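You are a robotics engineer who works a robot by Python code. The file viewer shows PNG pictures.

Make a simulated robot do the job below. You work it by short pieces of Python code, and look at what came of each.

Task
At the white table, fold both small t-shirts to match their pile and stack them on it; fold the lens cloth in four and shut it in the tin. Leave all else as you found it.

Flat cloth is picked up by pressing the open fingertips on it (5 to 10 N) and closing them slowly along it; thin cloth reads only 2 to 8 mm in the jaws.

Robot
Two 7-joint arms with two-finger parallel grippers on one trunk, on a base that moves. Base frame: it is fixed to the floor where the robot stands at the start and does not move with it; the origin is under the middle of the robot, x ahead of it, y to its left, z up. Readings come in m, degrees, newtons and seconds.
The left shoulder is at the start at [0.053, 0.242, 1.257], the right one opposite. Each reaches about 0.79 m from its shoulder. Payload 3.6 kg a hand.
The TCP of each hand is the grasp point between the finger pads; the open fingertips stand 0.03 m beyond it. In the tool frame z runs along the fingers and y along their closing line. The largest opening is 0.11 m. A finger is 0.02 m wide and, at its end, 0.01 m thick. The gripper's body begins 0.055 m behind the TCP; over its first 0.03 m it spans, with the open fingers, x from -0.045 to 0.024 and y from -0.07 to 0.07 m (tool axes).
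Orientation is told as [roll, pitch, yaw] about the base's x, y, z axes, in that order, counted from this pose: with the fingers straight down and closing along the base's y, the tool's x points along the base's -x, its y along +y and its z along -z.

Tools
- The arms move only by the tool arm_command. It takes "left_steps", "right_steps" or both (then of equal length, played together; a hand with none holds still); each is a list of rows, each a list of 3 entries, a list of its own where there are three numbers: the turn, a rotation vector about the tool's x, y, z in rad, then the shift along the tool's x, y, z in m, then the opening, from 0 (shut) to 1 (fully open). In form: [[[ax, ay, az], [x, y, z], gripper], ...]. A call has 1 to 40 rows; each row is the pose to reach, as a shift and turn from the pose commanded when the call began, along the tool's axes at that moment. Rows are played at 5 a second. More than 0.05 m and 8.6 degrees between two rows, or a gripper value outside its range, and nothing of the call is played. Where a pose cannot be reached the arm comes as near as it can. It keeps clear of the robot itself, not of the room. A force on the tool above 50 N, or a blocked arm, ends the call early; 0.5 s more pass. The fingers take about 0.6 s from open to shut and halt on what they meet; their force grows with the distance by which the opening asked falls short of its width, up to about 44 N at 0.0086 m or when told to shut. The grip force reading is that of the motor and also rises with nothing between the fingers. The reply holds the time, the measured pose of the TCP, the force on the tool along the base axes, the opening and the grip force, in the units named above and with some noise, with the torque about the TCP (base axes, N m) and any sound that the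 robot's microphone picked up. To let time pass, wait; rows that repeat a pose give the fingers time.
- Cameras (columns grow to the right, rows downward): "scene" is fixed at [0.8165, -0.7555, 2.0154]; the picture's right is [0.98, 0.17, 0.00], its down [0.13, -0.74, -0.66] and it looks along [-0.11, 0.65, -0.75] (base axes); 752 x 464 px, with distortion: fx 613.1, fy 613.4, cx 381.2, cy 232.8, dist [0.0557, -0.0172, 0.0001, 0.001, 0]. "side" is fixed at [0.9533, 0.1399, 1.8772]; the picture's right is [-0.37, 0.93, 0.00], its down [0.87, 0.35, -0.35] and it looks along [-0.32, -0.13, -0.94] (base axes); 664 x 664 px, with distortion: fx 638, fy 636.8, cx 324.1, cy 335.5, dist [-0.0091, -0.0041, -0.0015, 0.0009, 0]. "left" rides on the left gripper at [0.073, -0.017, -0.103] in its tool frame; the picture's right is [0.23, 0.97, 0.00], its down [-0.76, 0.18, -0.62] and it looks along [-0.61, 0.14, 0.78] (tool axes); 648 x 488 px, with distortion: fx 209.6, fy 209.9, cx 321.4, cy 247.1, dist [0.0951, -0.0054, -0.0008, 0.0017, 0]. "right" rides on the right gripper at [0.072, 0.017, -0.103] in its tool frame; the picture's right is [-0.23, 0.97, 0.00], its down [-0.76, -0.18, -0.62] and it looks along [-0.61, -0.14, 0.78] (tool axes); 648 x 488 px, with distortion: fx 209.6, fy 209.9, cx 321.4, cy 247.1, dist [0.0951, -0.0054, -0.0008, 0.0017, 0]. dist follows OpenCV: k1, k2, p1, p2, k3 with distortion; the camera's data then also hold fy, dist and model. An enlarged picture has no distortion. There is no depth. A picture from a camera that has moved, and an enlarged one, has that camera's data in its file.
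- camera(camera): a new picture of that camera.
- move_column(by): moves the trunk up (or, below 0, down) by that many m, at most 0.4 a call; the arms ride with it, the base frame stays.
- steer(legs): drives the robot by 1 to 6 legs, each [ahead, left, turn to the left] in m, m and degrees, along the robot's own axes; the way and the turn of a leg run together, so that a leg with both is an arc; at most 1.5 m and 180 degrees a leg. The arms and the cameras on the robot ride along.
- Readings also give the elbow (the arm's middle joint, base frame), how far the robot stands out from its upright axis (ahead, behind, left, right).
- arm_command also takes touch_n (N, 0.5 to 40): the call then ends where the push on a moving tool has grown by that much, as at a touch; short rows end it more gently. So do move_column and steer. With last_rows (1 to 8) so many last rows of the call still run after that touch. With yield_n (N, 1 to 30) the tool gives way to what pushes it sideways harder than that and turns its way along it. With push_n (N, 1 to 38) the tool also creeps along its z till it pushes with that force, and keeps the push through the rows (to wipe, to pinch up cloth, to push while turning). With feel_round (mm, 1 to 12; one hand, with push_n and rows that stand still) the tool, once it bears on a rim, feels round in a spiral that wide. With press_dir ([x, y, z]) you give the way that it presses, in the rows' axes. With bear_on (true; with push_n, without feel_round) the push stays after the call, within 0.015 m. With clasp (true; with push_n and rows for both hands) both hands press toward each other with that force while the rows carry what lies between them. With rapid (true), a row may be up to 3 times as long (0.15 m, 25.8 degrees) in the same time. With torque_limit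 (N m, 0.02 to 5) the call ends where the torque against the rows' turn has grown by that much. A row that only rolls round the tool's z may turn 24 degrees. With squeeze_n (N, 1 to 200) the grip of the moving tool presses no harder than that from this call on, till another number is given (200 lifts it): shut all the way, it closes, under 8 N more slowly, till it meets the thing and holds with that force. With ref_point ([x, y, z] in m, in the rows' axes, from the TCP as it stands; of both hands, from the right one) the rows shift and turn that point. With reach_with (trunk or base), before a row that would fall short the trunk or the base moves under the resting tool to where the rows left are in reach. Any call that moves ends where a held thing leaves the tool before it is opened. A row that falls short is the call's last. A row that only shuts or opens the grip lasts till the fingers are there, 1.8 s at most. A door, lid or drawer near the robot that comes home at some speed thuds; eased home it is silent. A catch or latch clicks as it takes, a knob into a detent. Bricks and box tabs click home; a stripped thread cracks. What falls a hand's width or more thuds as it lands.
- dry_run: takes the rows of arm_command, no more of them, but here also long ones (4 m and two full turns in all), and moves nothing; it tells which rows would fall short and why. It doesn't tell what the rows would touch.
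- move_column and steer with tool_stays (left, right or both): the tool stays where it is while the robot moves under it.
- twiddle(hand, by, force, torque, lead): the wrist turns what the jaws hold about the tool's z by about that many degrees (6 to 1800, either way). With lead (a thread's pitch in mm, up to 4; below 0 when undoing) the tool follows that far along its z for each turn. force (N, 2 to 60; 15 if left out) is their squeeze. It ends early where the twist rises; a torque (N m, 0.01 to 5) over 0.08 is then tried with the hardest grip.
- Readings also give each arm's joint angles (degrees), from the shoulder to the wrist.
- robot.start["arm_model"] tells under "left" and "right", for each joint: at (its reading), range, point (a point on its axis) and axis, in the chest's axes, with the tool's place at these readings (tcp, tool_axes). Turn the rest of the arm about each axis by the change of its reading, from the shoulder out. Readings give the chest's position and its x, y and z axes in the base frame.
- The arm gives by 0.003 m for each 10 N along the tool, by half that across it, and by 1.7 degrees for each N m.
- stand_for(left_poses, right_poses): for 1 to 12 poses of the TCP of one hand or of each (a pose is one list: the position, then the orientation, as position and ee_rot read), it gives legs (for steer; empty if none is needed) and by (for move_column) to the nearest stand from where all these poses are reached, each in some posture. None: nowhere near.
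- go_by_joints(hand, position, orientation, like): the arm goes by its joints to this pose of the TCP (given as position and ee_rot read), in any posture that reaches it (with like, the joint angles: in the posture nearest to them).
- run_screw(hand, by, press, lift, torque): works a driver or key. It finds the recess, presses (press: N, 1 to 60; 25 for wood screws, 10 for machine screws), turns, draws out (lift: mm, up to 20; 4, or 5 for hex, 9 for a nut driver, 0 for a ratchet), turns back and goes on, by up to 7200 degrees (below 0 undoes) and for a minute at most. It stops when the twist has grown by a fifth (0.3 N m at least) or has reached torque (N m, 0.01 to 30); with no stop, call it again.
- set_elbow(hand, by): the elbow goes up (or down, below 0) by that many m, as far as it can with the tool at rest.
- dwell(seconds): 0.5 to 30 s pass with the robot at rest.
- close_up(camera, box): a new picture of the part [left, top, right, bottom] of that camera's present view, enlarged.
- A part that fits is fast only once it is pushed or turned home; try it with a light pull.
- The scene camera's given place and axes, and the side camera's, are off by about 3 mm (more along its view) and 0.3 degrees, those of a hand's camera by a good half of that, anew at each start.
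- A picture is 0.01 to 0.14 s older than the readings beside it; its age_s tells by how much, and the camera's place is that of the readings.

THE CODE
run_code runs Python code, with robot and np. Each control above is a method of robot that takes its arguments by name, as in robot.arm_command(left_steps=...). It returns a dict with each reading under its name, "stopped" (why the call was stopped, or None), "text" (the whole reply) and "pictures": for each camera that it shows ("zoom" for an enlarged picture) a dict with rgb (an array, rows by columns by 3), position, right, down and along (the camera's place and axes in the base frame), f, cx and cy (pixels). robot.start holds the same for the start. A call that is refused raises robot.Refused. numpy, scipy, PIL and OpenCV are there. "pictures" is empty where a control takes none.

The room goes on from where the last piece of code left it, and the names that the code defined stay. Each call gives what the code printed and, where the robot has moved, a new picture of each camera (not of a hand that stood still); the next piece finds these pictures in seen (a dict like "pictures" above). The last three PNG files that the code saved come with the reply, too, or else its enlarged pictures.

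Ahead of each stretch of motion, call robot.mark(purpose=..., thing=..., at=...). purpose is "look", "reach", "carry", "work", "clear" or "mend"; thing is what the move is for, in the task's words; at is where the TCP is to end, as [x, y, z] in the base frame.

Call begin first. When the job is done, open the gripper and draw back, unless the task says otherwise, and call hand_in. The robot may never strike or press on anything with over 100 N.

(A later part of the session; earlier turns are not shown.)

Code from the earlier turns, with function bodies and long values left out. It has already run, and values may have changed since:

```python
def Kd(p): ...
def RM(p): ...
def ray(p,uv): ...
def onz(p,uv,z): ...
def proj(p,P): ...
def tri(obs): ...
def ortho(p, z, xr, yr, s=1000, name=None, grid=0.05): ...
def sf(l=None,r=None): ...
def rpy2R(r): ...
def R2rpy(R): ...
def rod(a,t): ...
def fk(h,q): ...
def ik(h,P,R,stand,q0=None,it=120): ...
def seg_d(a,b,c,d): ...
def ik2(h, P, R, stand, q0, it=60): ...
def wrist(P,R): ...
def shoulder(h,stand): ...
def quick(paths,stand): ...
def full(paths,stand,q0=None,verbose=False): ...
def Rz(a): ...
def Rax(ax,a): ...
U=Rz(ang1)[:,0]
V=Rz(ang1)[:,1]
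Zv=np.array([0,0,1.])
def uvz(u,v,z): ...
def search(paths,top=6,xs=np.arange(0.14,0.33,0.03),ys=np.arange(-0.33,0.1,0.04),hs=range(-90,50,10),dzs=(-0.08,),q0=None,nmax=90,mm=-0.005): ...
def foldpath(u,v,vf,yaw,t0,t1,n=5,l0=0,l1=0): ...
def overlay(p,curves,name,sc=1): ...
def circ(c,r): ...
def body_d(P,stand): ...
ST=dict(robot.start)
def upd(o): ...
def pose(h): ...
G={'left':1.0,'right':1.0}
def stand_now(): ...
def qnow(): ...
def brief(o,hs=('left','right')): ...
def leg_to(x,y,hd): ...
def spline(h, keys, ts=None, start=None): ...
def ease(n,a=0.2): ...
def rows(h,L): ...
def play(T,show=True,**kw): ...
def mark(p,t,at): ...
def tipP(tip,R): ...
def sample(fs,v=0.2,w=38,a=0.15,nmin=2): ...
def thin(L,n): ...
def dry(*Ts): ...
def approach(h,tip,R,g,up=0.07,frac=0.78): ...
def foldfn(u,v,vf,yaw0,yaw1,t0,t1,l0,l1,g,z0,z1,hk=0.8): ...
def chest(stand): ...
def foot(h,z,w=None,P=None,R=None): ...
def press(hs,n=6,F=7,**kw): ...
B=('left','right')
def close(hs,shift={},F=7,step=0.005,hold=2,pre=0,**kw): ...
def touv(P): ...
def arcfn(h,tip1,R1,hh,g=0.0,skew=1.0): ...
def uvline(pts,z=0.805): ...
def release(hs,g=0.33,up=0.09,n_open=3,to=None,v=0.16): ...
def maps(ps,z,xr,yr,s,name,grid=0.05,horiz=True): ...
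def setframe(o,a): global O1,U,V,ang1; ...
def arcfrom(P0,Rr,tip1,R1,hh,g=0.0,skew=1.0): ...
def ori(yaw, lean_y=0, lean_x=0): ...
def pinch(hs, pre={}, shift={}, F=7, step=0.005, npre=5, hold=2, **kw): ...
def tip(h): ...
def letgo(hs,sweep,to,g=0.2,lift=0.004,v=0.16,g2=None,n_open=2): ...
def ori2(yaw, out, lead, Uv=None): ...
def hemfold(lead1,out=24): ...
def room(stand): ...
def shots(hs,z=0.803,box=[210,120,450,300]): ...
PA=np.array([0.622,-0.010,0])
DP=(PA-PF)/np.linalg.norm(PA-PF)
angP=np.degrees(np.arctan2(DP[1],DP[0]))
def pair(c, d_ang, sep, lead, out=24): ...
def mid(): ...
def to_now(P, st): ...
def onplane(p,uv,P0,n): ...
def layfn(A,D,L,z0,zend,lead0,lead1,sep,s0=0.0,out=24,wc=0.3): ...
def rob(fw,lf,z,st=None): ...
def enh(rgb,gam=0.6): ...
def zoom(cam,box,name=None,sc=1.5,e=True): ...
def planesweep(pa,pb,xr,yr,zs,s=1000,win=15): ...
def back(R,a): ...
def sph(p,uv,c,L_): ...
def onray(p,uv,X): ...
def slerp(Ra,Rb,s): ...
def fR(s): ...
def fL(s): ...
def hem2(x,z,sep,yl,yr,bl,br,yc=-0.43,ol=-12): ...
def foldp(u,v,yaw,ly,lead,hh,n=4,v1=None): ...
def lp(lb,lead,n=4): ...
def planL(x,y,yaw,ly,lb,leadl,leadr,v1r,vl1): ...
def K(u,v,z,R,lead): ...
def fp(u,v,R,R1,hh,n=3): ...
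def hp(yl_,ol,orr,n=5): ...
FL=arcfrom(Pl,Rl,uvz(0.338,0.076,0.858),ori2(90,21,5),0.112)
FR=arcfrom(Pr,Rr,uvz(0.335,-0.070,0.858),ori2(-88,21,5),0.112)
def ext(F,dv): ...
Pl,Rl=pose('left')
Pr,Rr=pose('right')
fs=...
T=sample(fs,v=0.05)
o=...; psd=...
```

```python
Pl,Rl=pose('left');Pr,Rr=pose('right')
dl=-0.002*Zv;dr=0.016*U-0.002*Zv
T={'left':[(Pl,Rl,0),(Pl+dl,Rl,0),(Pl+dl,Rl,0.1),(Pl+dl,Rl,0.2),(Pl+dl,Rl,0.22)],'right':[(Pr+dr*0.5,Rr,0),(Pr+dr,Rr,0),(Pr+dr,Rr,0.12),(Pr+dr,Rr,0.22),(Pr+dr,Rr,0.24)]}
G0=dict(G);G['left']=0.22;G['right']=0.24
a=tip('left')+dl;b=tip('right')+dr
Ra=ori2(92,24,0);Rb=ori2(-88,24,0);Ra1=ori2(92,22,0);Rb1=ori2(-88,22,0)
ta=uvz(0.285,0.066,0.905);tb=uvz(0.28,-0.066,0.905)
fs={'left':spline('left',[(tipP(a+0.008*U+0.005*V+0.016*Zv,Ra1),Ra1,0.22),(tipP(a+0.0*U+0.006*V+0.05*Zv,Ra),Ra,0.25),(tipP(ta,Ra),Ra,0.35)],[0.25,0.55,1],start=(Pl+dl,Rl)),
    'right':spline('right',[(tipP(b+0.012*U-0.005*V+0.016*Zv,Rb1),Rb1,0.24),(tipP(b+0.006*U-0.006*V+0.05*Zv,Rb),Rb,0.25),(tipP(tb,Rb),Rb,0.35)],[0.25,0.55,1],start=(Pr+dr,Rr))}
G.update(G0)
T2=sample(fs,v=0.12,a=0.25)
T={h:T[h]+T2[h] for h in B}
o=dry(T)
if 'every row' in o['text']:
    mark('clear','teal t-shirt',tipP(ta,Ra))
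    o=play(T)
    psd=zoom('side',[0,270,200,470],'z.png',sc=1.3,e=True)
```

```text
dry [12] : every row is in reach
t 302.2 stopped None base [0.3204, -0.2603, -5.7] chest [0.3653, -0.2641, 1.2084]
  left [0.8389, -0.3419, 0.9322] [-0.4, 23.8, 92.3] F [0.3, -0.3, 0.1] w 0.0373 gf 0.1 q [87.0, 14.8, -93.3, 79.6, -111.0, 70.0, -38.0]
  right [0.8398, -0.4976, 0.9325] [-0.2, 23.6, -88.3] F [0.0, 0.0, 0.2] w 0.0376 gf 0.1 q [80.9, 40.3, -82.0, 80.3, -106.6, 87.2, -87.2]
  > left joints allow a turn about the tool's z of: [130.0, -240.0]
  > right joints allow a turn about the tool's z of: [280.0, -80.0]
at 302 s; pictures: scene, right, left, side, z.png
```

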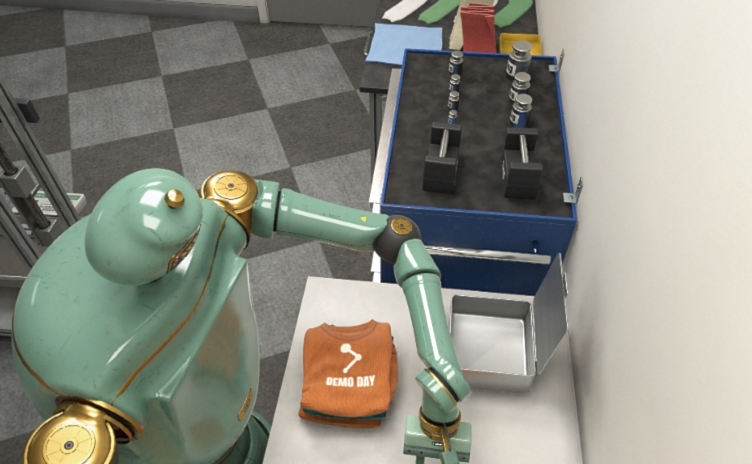

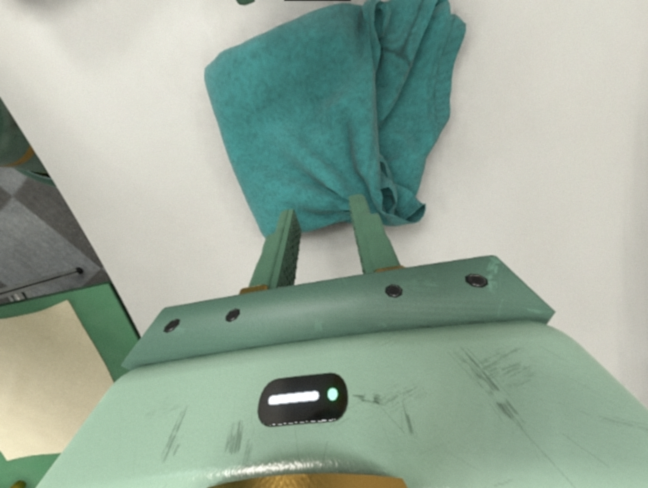

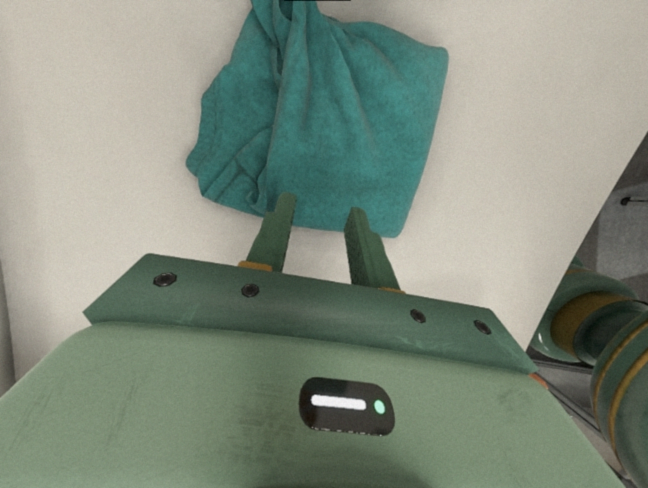

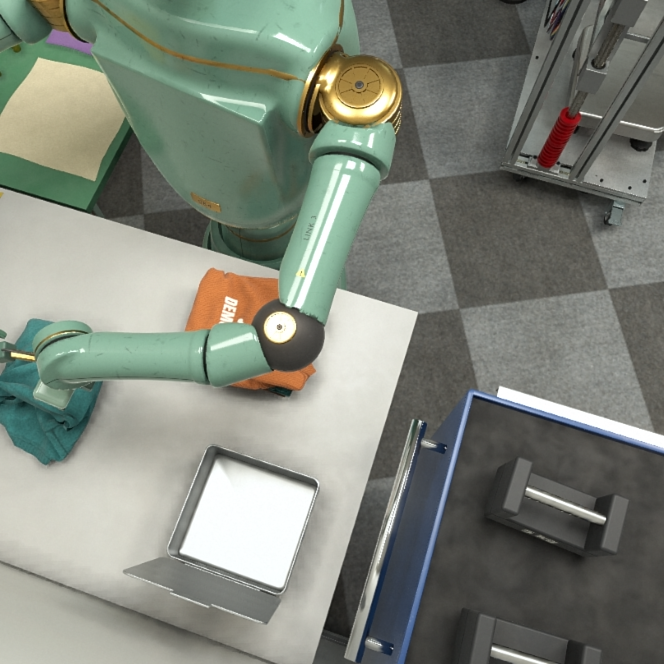

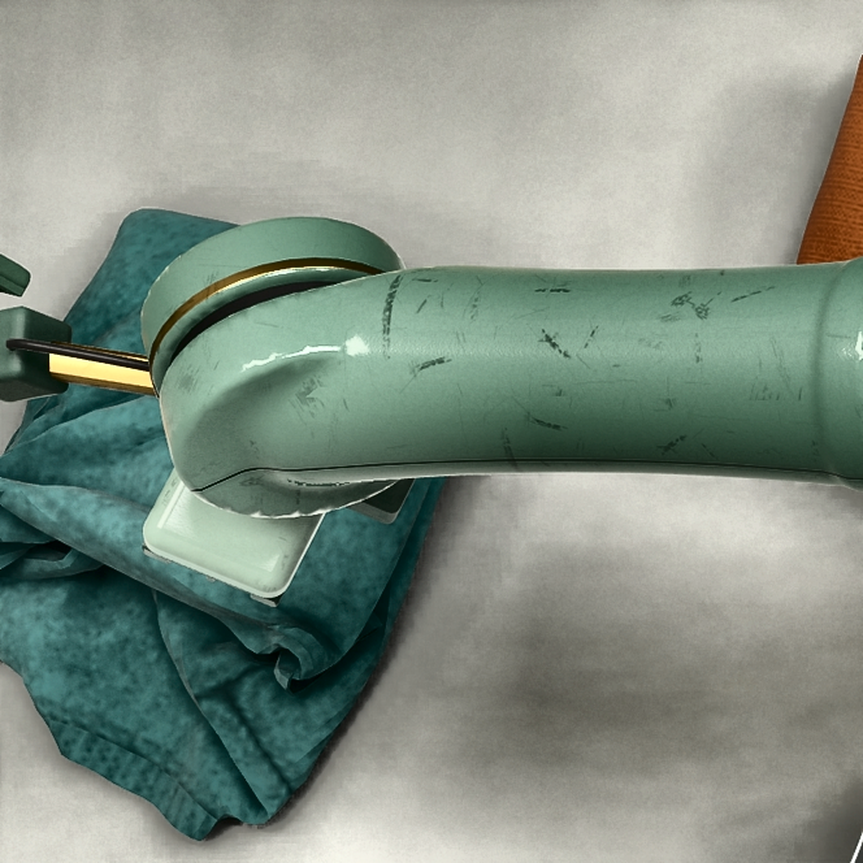

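```python
pl=zoom('left',[160,0,480,240],'a.png',sc=1.4)
pr=zoom('right',[170,0,490,240],'b.png',sc=1.4)
zs=np.arange(0.80,0.885,0.002)
Z,C=planesweep(pl,pr,(0.72,0.99),(-0.54,-0.31),zs,s=1500,win=21)
np.set_printoptions(linewidth=200)
print('y    ',np.arange(-0.33,-0.52,-0.02).round(2))
for x in np.arange(0.96,0.73,-0.02):
    r=int((0.99-x)*1500);print(round(x,2),' '.join(('%4d'%((np.median(Z[r-4:r+5,c-4:c+5])-0.8)*1000) if np.median(C[r-4:r+5,c-4:c+5])>0.45 else '   .') for c in [int((-0.31-y)*1500) for y in np.arange(-0.33,-0.52,-0.02)]))
maps([pl,pr],0.83,(0.70,1.0),(-0.56,-0.29),1700,'m.png')
```

```text
y     [-0.33 -0.35 -0.37 -0.39 -0.41 -0.43 -0.45 -0.47 -0.49 -0.51]
0.96    .    .    .   64   66   66    .    .    .    .
0.94    .    .    .    .    .    .    .    .    .    .
0.92    .    0    8    .    .    .    .    .    .    .
0.9   12    .    .    .    .    .    .    .    .    .
0.88    .    .    .    .    .    .    .   60    .    .
0.86    .    .    .    .    .    .    .    .    .   42
0.84    8    .    .    .    .    .    .   46   18   50
0.82   10    .    .    .    .    .    .    .   38   16
0.8    .    .    .    .    .    .    .    .    .    .
0.78    .    .    .    .    .   80   80   72    .    .
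0.76    .    .    .    .    .   80   74   66   58   60
0.74    .    .    .    .    .    .    .    .   22   36
at 302 s; pictures: a.png, b.png, m.png
```

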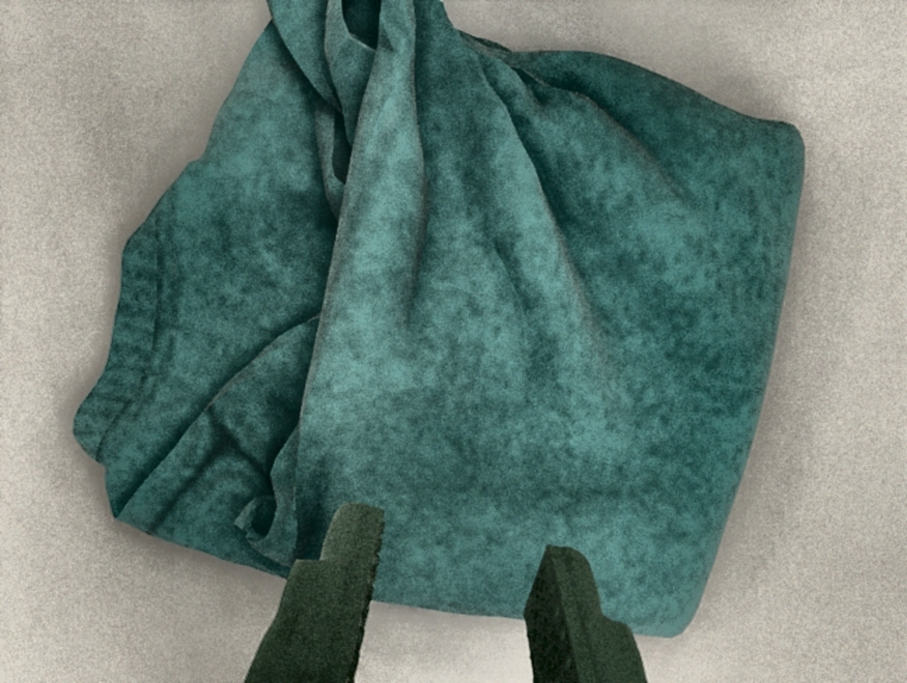

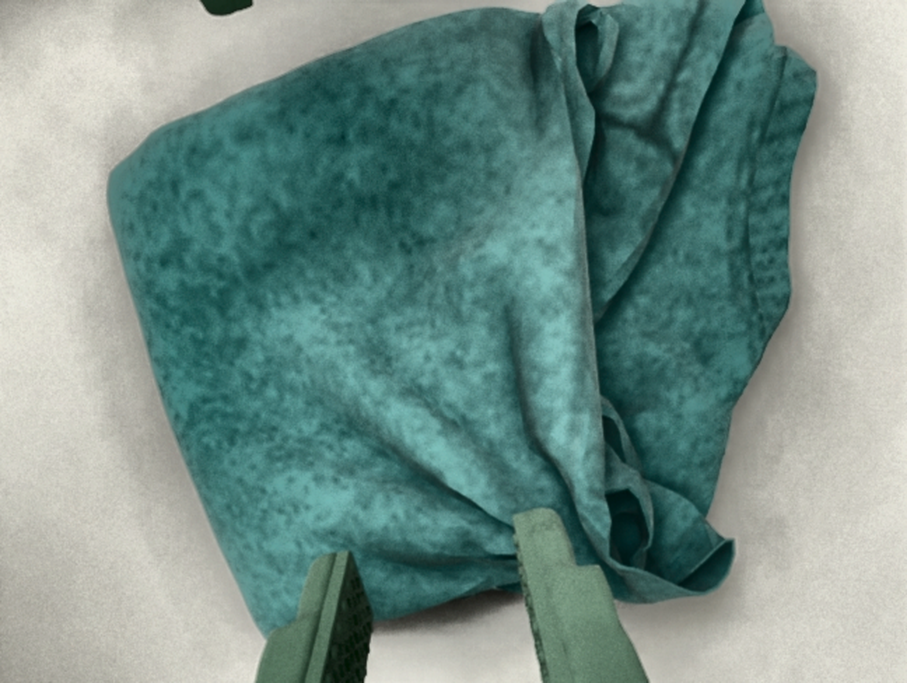

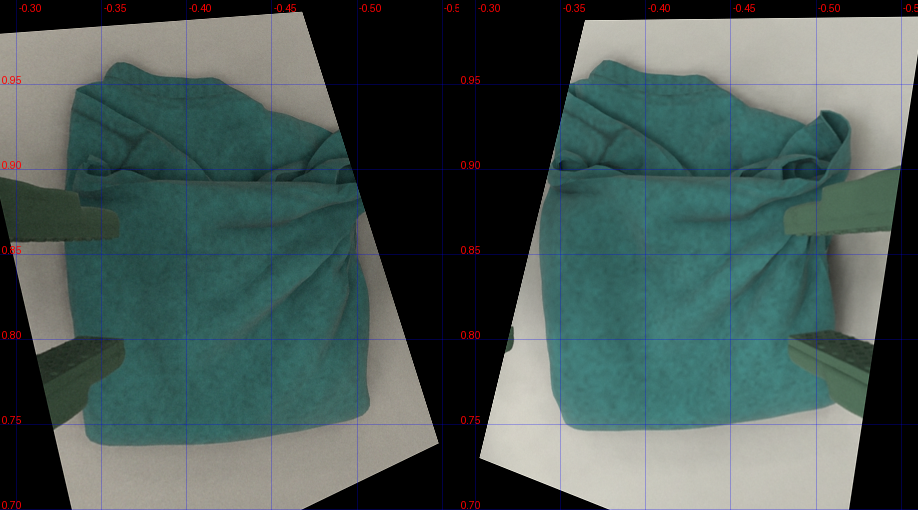

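```python
for a,b in [((410,330),(513,285)),((603,355),(325,395)),((245,520),(605,20)),((318,318),(600,315)),((75,428),(815,70)),((800,135),(265,635)),((680,632),(112,185)),((222,418),(630,125))]:
    print(tri([(pl,np.array(a)/1.4),(pr,np.array(b)/1.4)]))
# sweep again with the cameras' offset along x taken out
best=None
for dx in (-0.010,-0.008,-0.006,-0.004,-0.002):
    q=dict(pr);q['position']=np.array(pr['position'])+[dx,0,0]
    Z,C=planesweep(pl,q,(0.72,0.99),(-0.54,-0.31),zs,s=1200,win=21);print(dx,np.median(C[130:280,70:200]).round(2))
    if best is None or np.median(C[130:280,70:200])>best[0]:best=(np.median(C[130:280,70:200]),Z,C)
_,Z,C=best
for x in np.arange(0.96,0.73,-0.02):
    r=int((0.99-x)*1200);print(round(x,2),' '.join(('%4d'%((np.median(Z[r-4:r+5,c-4:c+5])-0.8)*1000) if np.median(C[r-4:r+5,c-4:c+5])>0.4 else '   .') for c in [int((-0.31-y)*1200) for y in np.arange(-0.33,-0.52,-0.02)]))
```

```text
(array([ 0.8682, -0.4144,  0.8437]), [0.0039, 0.0039])
(array([ 0.8013, -0.4293,  0.8225]), [0.0026, 0.0026])
(array([ 0.9097, -0.3433,  0.8185]), [0.0014, 0.0014])
(array([ 0.9016, -0.4189,  0.8009]), [0.0025, 0.0025])
(array([ 0.9809, -0.359 ,  0.7935]), [0.0008, 0.0008])
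(array([ 0.7566, -0.5112,  0.8199]), [0.0024, 0.0024])
(array([ 0.7333, -0.3411,  0.8039]), [0.0046, 0.0046])
(array([ 0.9159, -0.3753,  0.829 ]), [0.0026, 0.0026])
-0.01 0.3
-0.008 0.41
-0.006 0.63
-0.004 0.61
-0.002 0.37
0.96    .    .    8   54   40   32   10    0    .    .
0.94    .    .   18   44   72   70   12   24   10    .
0.92    .    .    0   14   10    .    .   28   12    .
0.9   10    .    .   64    .    .    .    .    .    .
0.88    .   16   58   68    .    .    .   30   18    .
0.86    .    .    .    .   36   30    8   24    .    .
0.84   10   26   24   18    .   28   28   36   32   52
0.82   12   26   26   16   18   32   30   32   34   60
0.8    .    .   26   16   22    .   22   36    .   12
0.78    .    .   28   20   82   18   32   34    .    .
0.76   60    .   46   56   82   50   42   36   28   58
0.74   36    4   52   52   50   48   40   34   28   20
at 302 s; pictures: none, as the robot has not moved
```

```python
c=np.array([0.7595,-0.4255,0.829]);pp=pair(c,6.0,0.152,0,22)
gS=0.042/0.11
T=sample({h:spline(h,[(pp[h][0]+0.035*Zv+0.008*U,pp[h][1],gS),(pp[h][0],pp[h][1],gS)],[0.7,1]) for h in B},v=0.14)
o=dry(T)
if 'every row' in o['text']:
    mark('reach','folded teal t-shirt',pp['left'][0])
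    o=play(T);shots(B,z=0.806)
```

```text
dry [6] : every row is in reach
t 303.9 stopped None base [0.3204, -0.2603, -5.7] chest [0.3652, -0.2642, 1.2085]
  left [0.7494, -0.3383, 0.8566] [0.1, 22.1, 95.9] F [0.4, -0.3, 0.6] w 0.0432 gf 0.1 q [79.2, 17.2, -99.6, 95.6, -128.4, 64.7, -13.3]
  right [0.7688, -0.5121, 0.8562] [0.1, 22.0, -83.7] F [0.0, 0.0, 0.5] w 0.0407 gf 0.0 q [71.0, 48.4, -84.3, 92.8, -110.2, 77.3, -84.6]
  > left joints allow a turn about the tool's z of: [170.0, -210.0]
  > right joints allow a turn about the tool's z of: [280.0, -90.0]
at 304 s; pictures: scene, right, left, side, left.png, right.png
```

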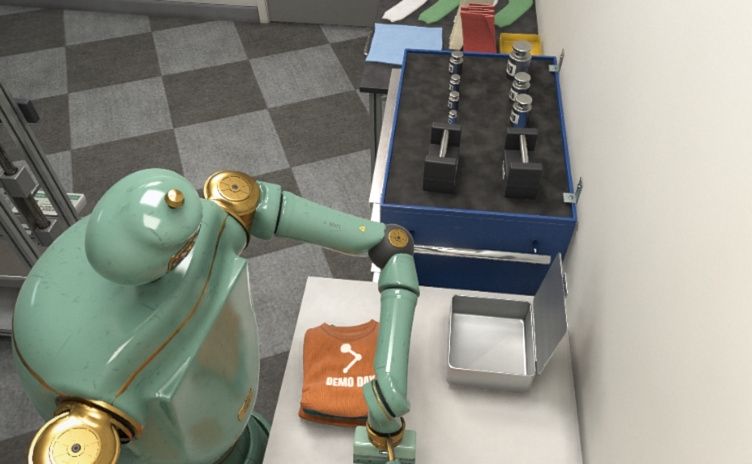

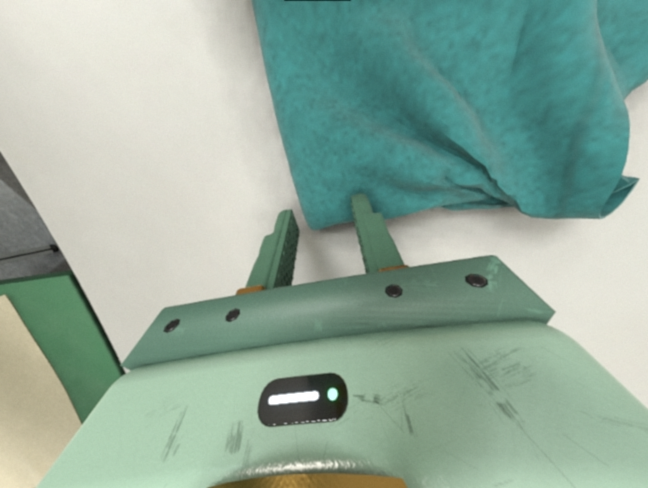

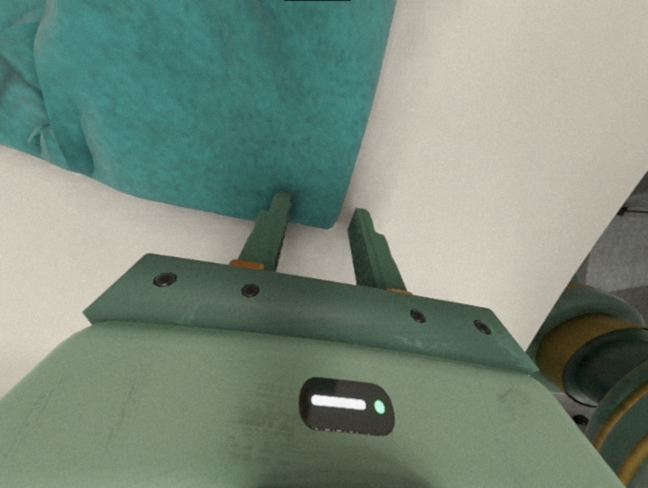

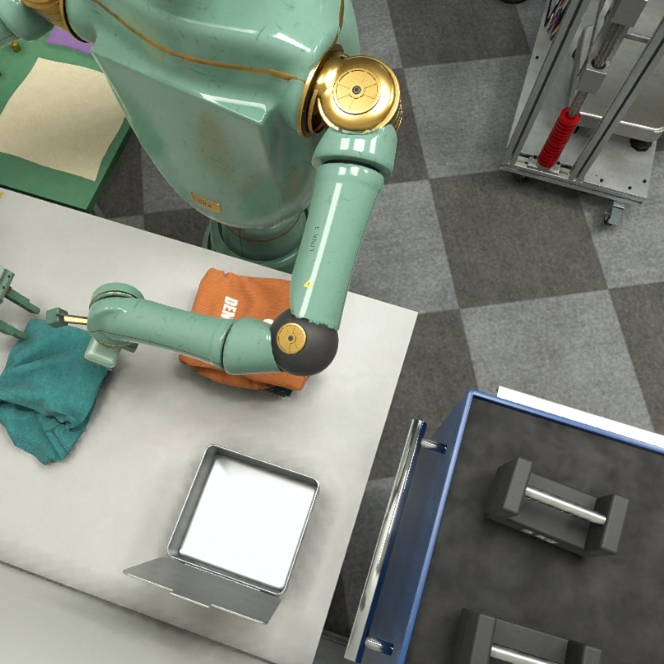

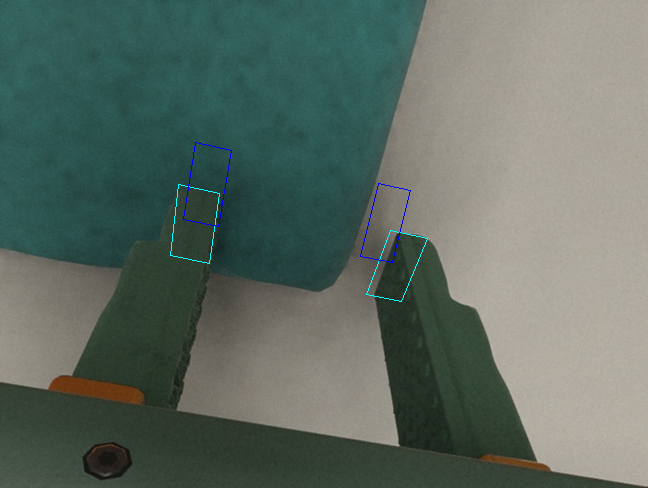

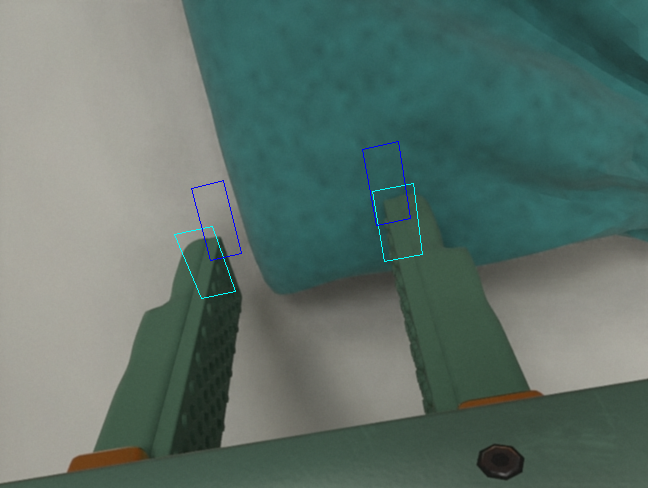

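```python
D6=Rz(6)[:,0]
mark('work','folded teal t-shirt',pose('left')[0]-0.025*Zv)
o=pinch(B,pre={'right':-0.002*D6},shift={'left':0.013*D6,'right':0.013*D6},F=8,npre=9,step=0.005)
for h in B: zoom(h,[210,120,450,300],h+'.png',sc=1,e=False);print(tip(h))
```

```text
t 308.4 stopped None base [0.3204, -0.2603, -5.7] chest [0.3635, -0.2644, 1.2085]
  left [0.7623, -0.3465, 0.8392] [0.0, 22.6, 95.7] F [-1.2, -0.1, 7.2] w 0.0081 gf 17.7 q [77.2, 15.0, -99.5, 89.2, -126.5, 62.2, -17.1]
  right [0.7772, -0.5013, 0.8347] [0.1, 22.3, -83.8] F [-2.4, -0.7, 9.2] w 0.0077 gf 17.7 q [69.2, 44.7, -84.5, 87.9, -110.1, 75.3, -85.4]
  > left joints allow a turn about the tool's z of: [170.0, -220.0]
  > right joints allow a turn about the tool's z of: [280.0, -90.0]
[ 0.7634 -0.358   0.8115]
[ 0.776  -0.49    0.8069]
at 309 s; pictures: scene, right, left, side, left.png, right.png
```

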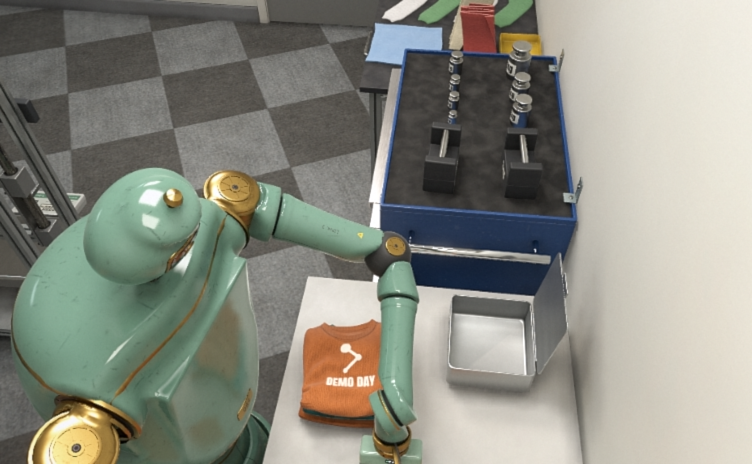

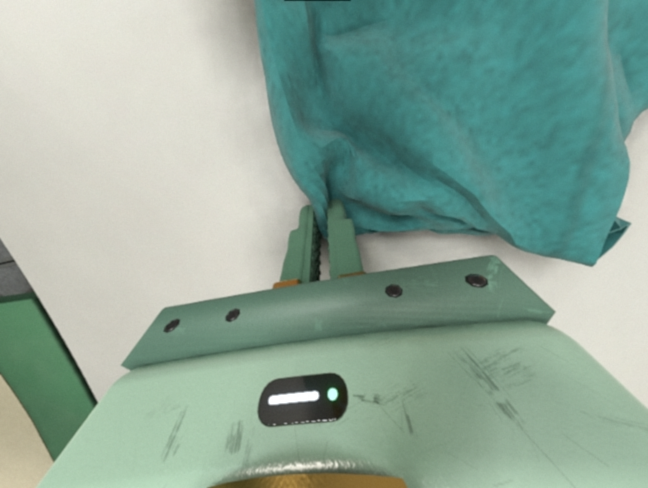

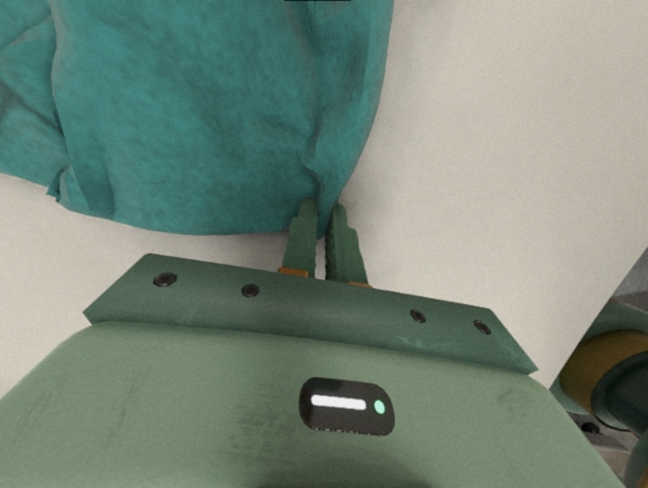

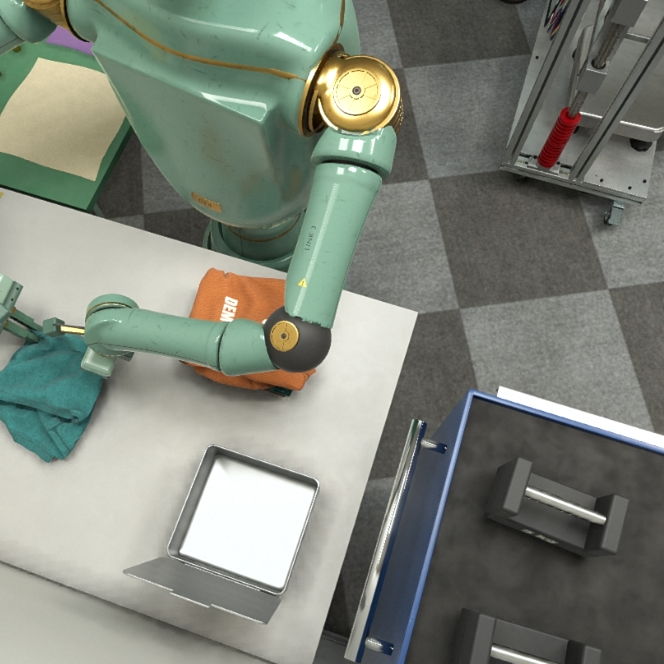

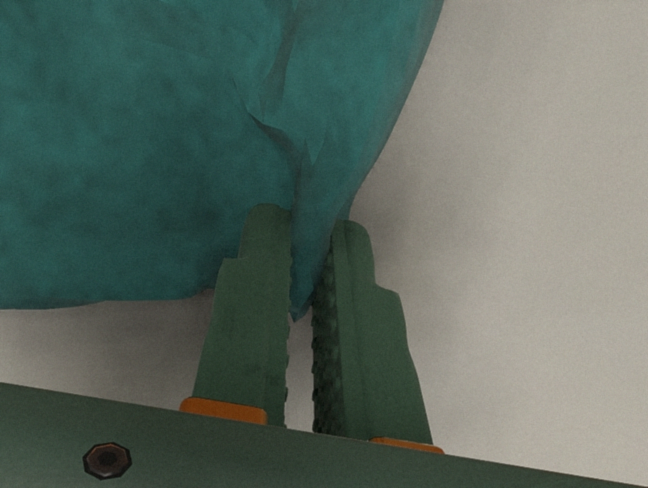

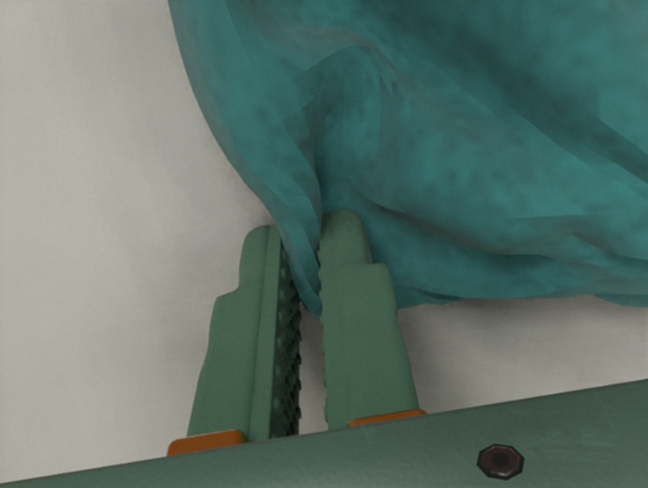

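```python
a=tip('left');b=tip('right');c0=(a+b)/2;sep=np.linalg.norm((a-b)[:2]);print(c0,sep)
stL=(0.21,0.0,-50)
PA3=np.array([PA[0],PA[1],0.]);print(PA,DP,angP)
cT=to_now(PA3-0.02*DP+1.112*Zv,stL);aT=(angP-180)+(ST['robot x, y, heading'][2]-stL[2]);print(cT,aT)
sp=sep+0.004
keys=[(c0+[0.004,0,0.05],5.6,0),(c0+[0.028,0.003,0.135],5.6,0),(c0+[0.05,0.008,0.215],5,0),(np.array([0.80,-0.35,1.095]),-2,3),(np.array([0.73,-0.17,1.112]),-21,8),(cT,aT,12)]
ts=[0.08,0.2,0.32,0.48,0.74,1]
fs={h:spline(h,[pair(c,an,sp,ld,22)[h]+(0,) for c,an,ld in keys],ts) for h in B}
T=sample(fs,v=0.16,w=30,a=0.15)
o=dry(T);print(len(T['left']))
```

```text
[ 0.7697 -0.424   0.8092] 0.13260325239599074
[ 0.622 -0.01   0.   ] [-0.1054  0.9944  0.    ] 96.0502358228988
[0.6376 0.0075 1.112 ] -39.649764177101204
dry [27] : every row is in reach
27
at 309 s; pictures: scene, side
```

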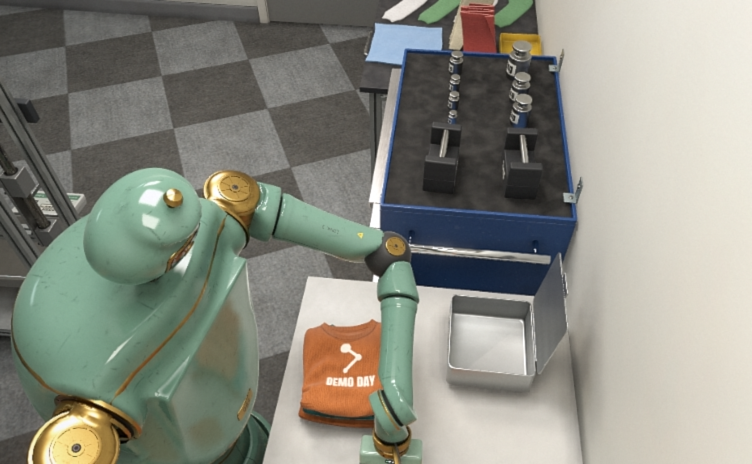

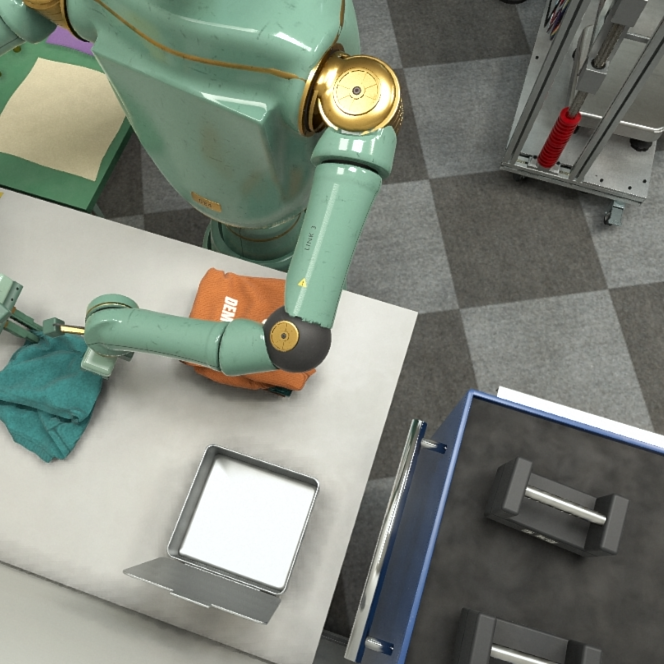

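```python
mark('carry','folded teal t-shirt',T['left'][-1][0])
o=play(T)
```

```text
t 314.7 stopped None base [0.3204, -0.2603, -5.7] chest [0.3653, -0.2642, 1.208]
  left [0.6953, 0.0635, 1.1386] [13.5, 21.4, 55.7] F [-1.3, -1.0, -0.1] w 0.0077 gf 15.5 q [128.1, 74.4, -106.1, 109.4, -110.3, 142.9, -136.2]
  right [0.5927, -0.0561, 1.135] [-12.8, 21.4, -134.5] F [1.0, 0.9, 0.4] w 0.007 gf 13.9 q [101.4, -20.1, -73.6, 96.9, -129.7, 101.1, 32.3]
  > left joints allow a turn about the tool's z of: [30.0, -320.0]
  > right joints allow a turn about the tool's z of: [150.0, -210.0]
at 315 s; pictures: scene, right, left, side
```

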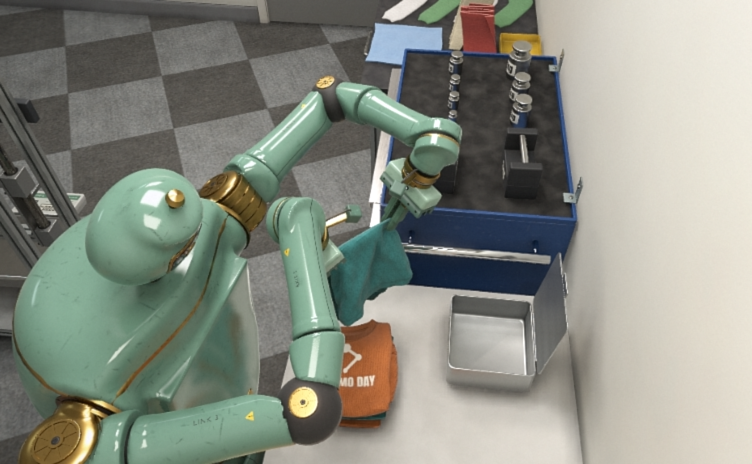

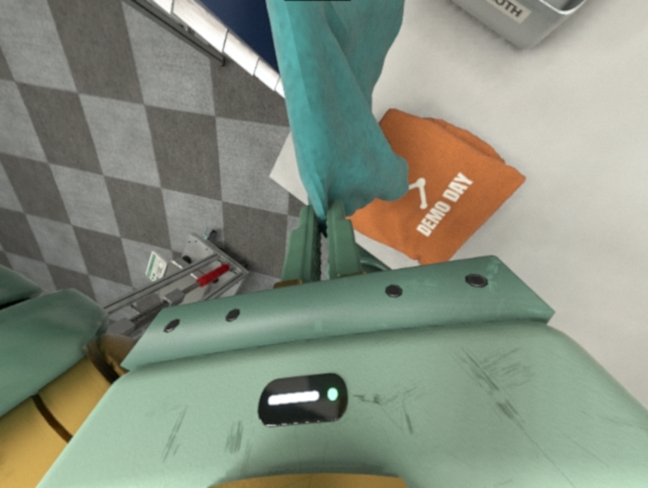

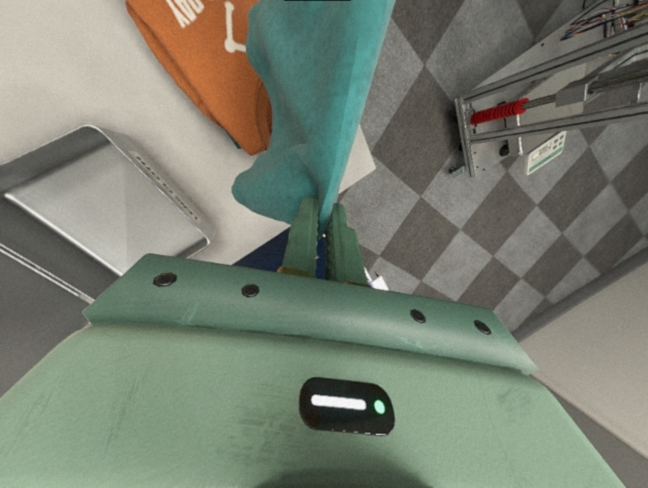

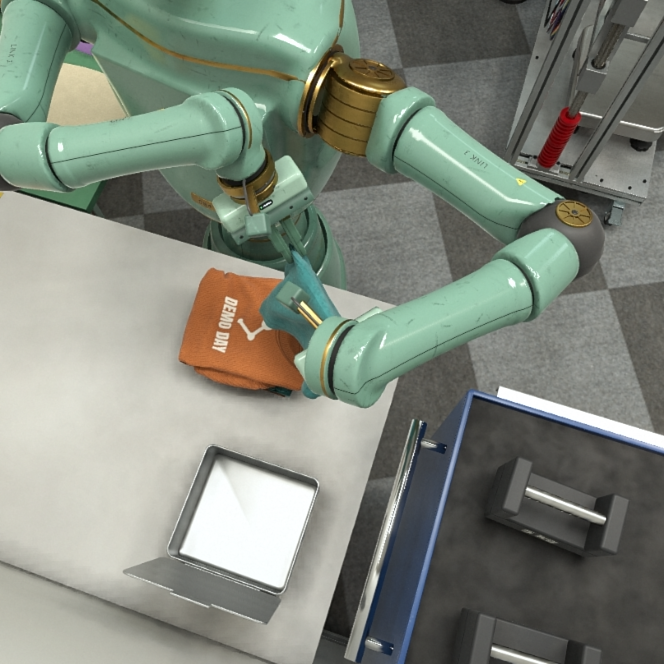

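```python
print({k:v for k,v in ST.items() if 'elbow' in k})
o=upd(robot.steer(legs=[leg_to(*stL)]));brief(o,B)
print(tip('left'),tip('right'),{k:v for k,v in ST.items() if 'elbow' in k})
psc=zoom('scene',[250,200,470,440],'a.png',sc=1.6)
psd=zoom('side',[160,220,400,460],'b.png',sc=1.3)
```

```text
{'left_elbow': [0.536, 0.2559, 1.255], 'right_elbow': [0.654, -0.4021, 1.2339]}
t 318.6 stopped None base [0.2085, 0.003, -49.4] chest [0.2395, -0.0336, 1.2079]
  left [0.7047, -0.0244, 1.1387] [13.5, 21.4, 12.0] F [-0.9, -0.5, -0.2] w 0.0076 gf 15.3 q [128.1, 74.5, -106.2, 109.4, -110.3, 143.0, -136.2]
  right [0.5478, -0.0402, 1.1351] [-12.8, 21.4, -178.2] F [0.8, 0.1, 0.1] w 0.0067 gf 13.4 q [101.4, -20.0, -73.6, 96.9, -129.6, 101.1, 32.3]
[ 0.6928 -0.0198  1.1115] [ 0.5583 -0.0332  1.1079] {'left_elbow': [0.723, 0.225, 1.255], 'right_elbow': [0.354, -0.333, 1.234]}
at 319 s; pictures: scene, right, left, side, a.png, b.png
```

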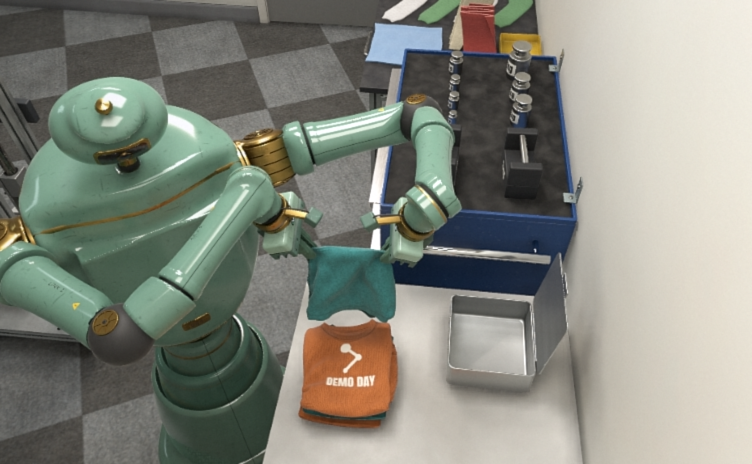

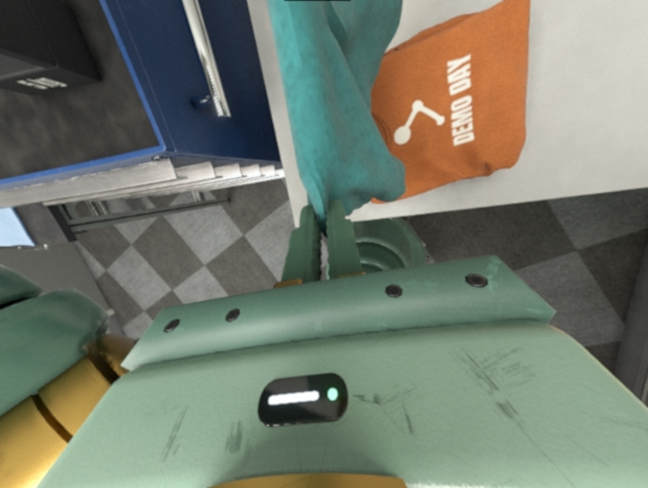

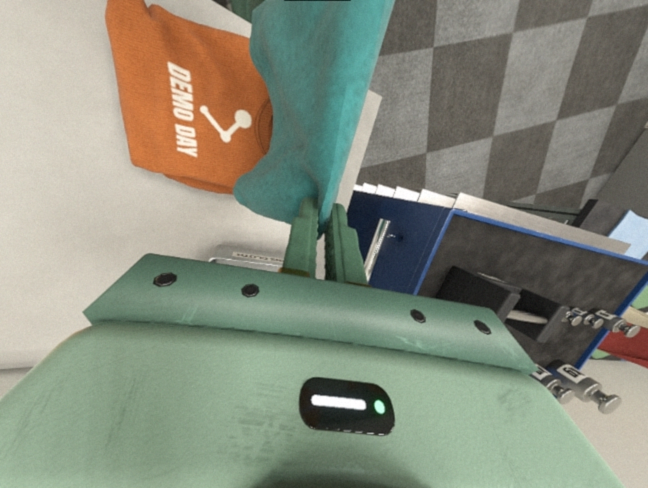

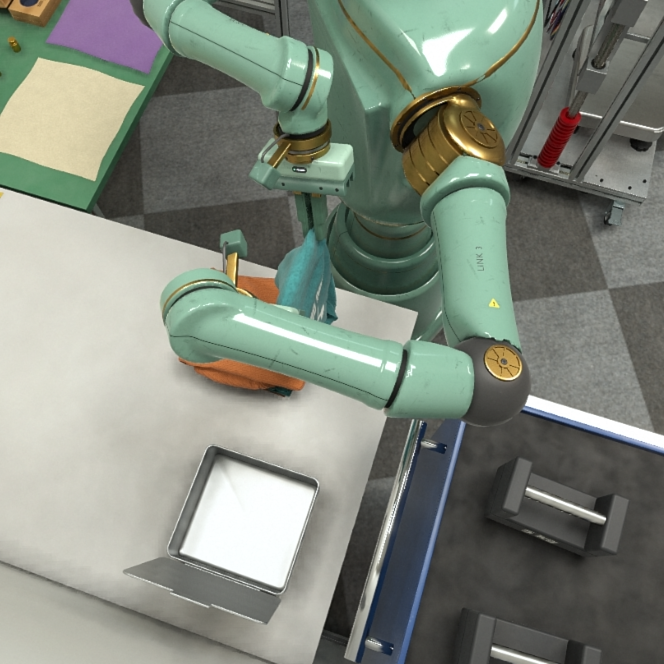

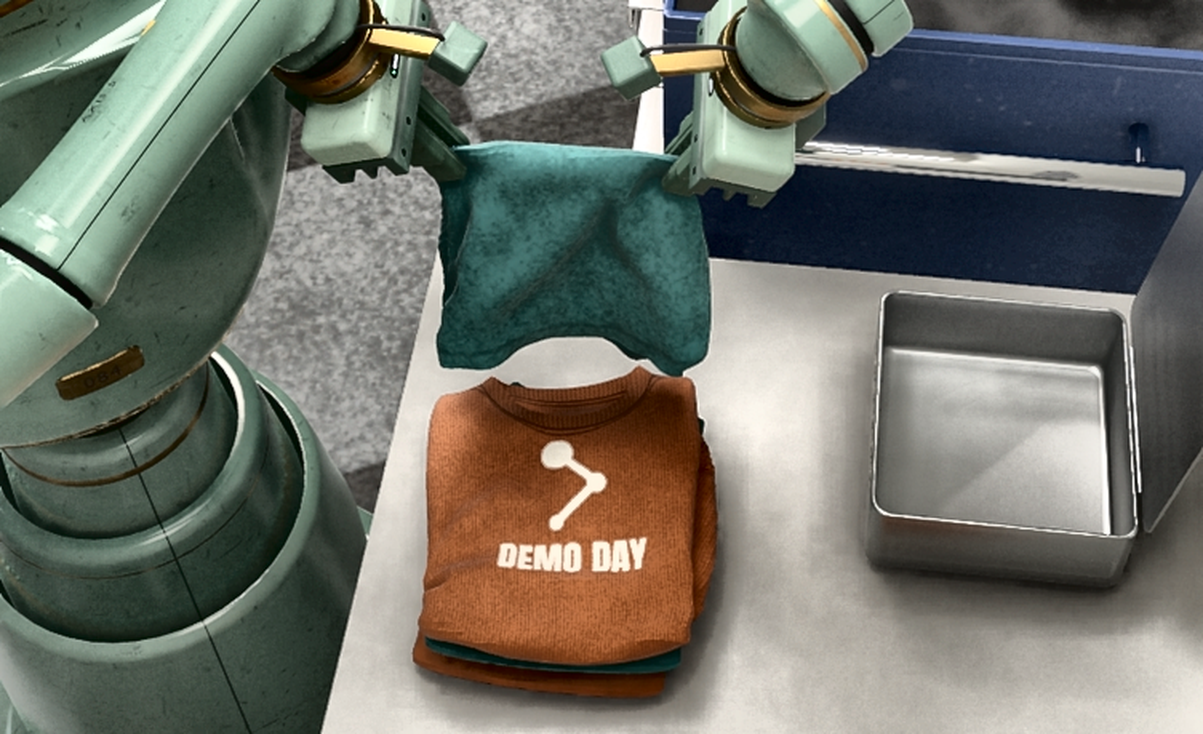

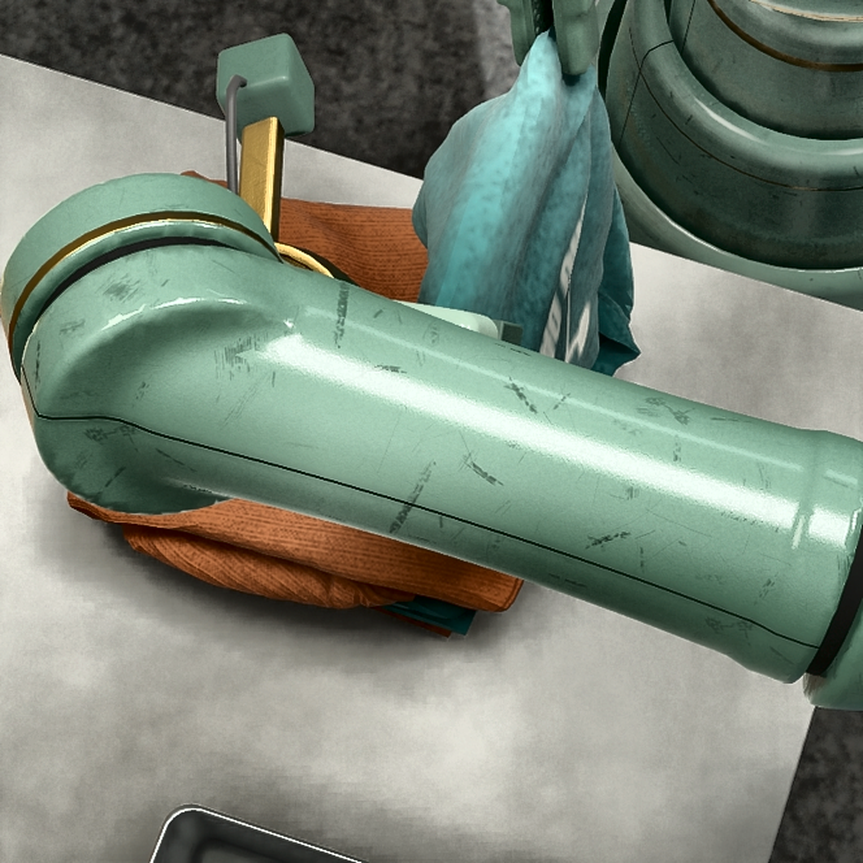

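```python
pl=zoom('left',[200,0,420,240],'a.png',sc=1.2)
pr=zoom('right',[240,0,460,240],'b.png',sc=1.2)
print(pl['rgb'].shape)
print('far corner',tri([(psc,np.array((690,374))/1.6),(seen['left'],(234,190))]))
print('near corner',tri([(psc,np.array((455,367))/1.6),(seen['right'],(404,192))]),tri([(psc,np.array((455,367))/1.6),(psd,np.array((415,215))/1.3)]),tri([(psc,np.array((455,367))/1.6),(seen['left'],(252,20))]))
print('mid',tri([(psc,np.array((560,338))/1.6),(seen['left'],(271,120))]))
for z in (0.88,0.90,0.92,0.94):print(z,onz(psd,np.array((640,355))/1.3,z).round(3))
```

```text
(488, 648, 3)
far corner (array([ 0.7113, -0.0833,  0.9794]), [0.0026, 0.0026])
near corner (array([ 0.5569, -0.0957,  0.9663]), [0.0019, 0.0019]) (array([ 0.5668, -0.0945,  0.9589]), [0.0098, 0.0098]) (array([ 0.5574, -0.0974,  0.9714]), [0.0026, 0.0026])
mid (array([ 0.6225, -0.0624,  0.9686]), [0.0001, 0.0001])
0.88 [0.572 0.011 0.88 ]
0.9 [0.58  0.014 0.9  ]
0.92 [0.587 0.017 0.92 ]
0.94 [0.595 0.019 0.94 ]
at 319 s; pictures: a.png, b.png
```

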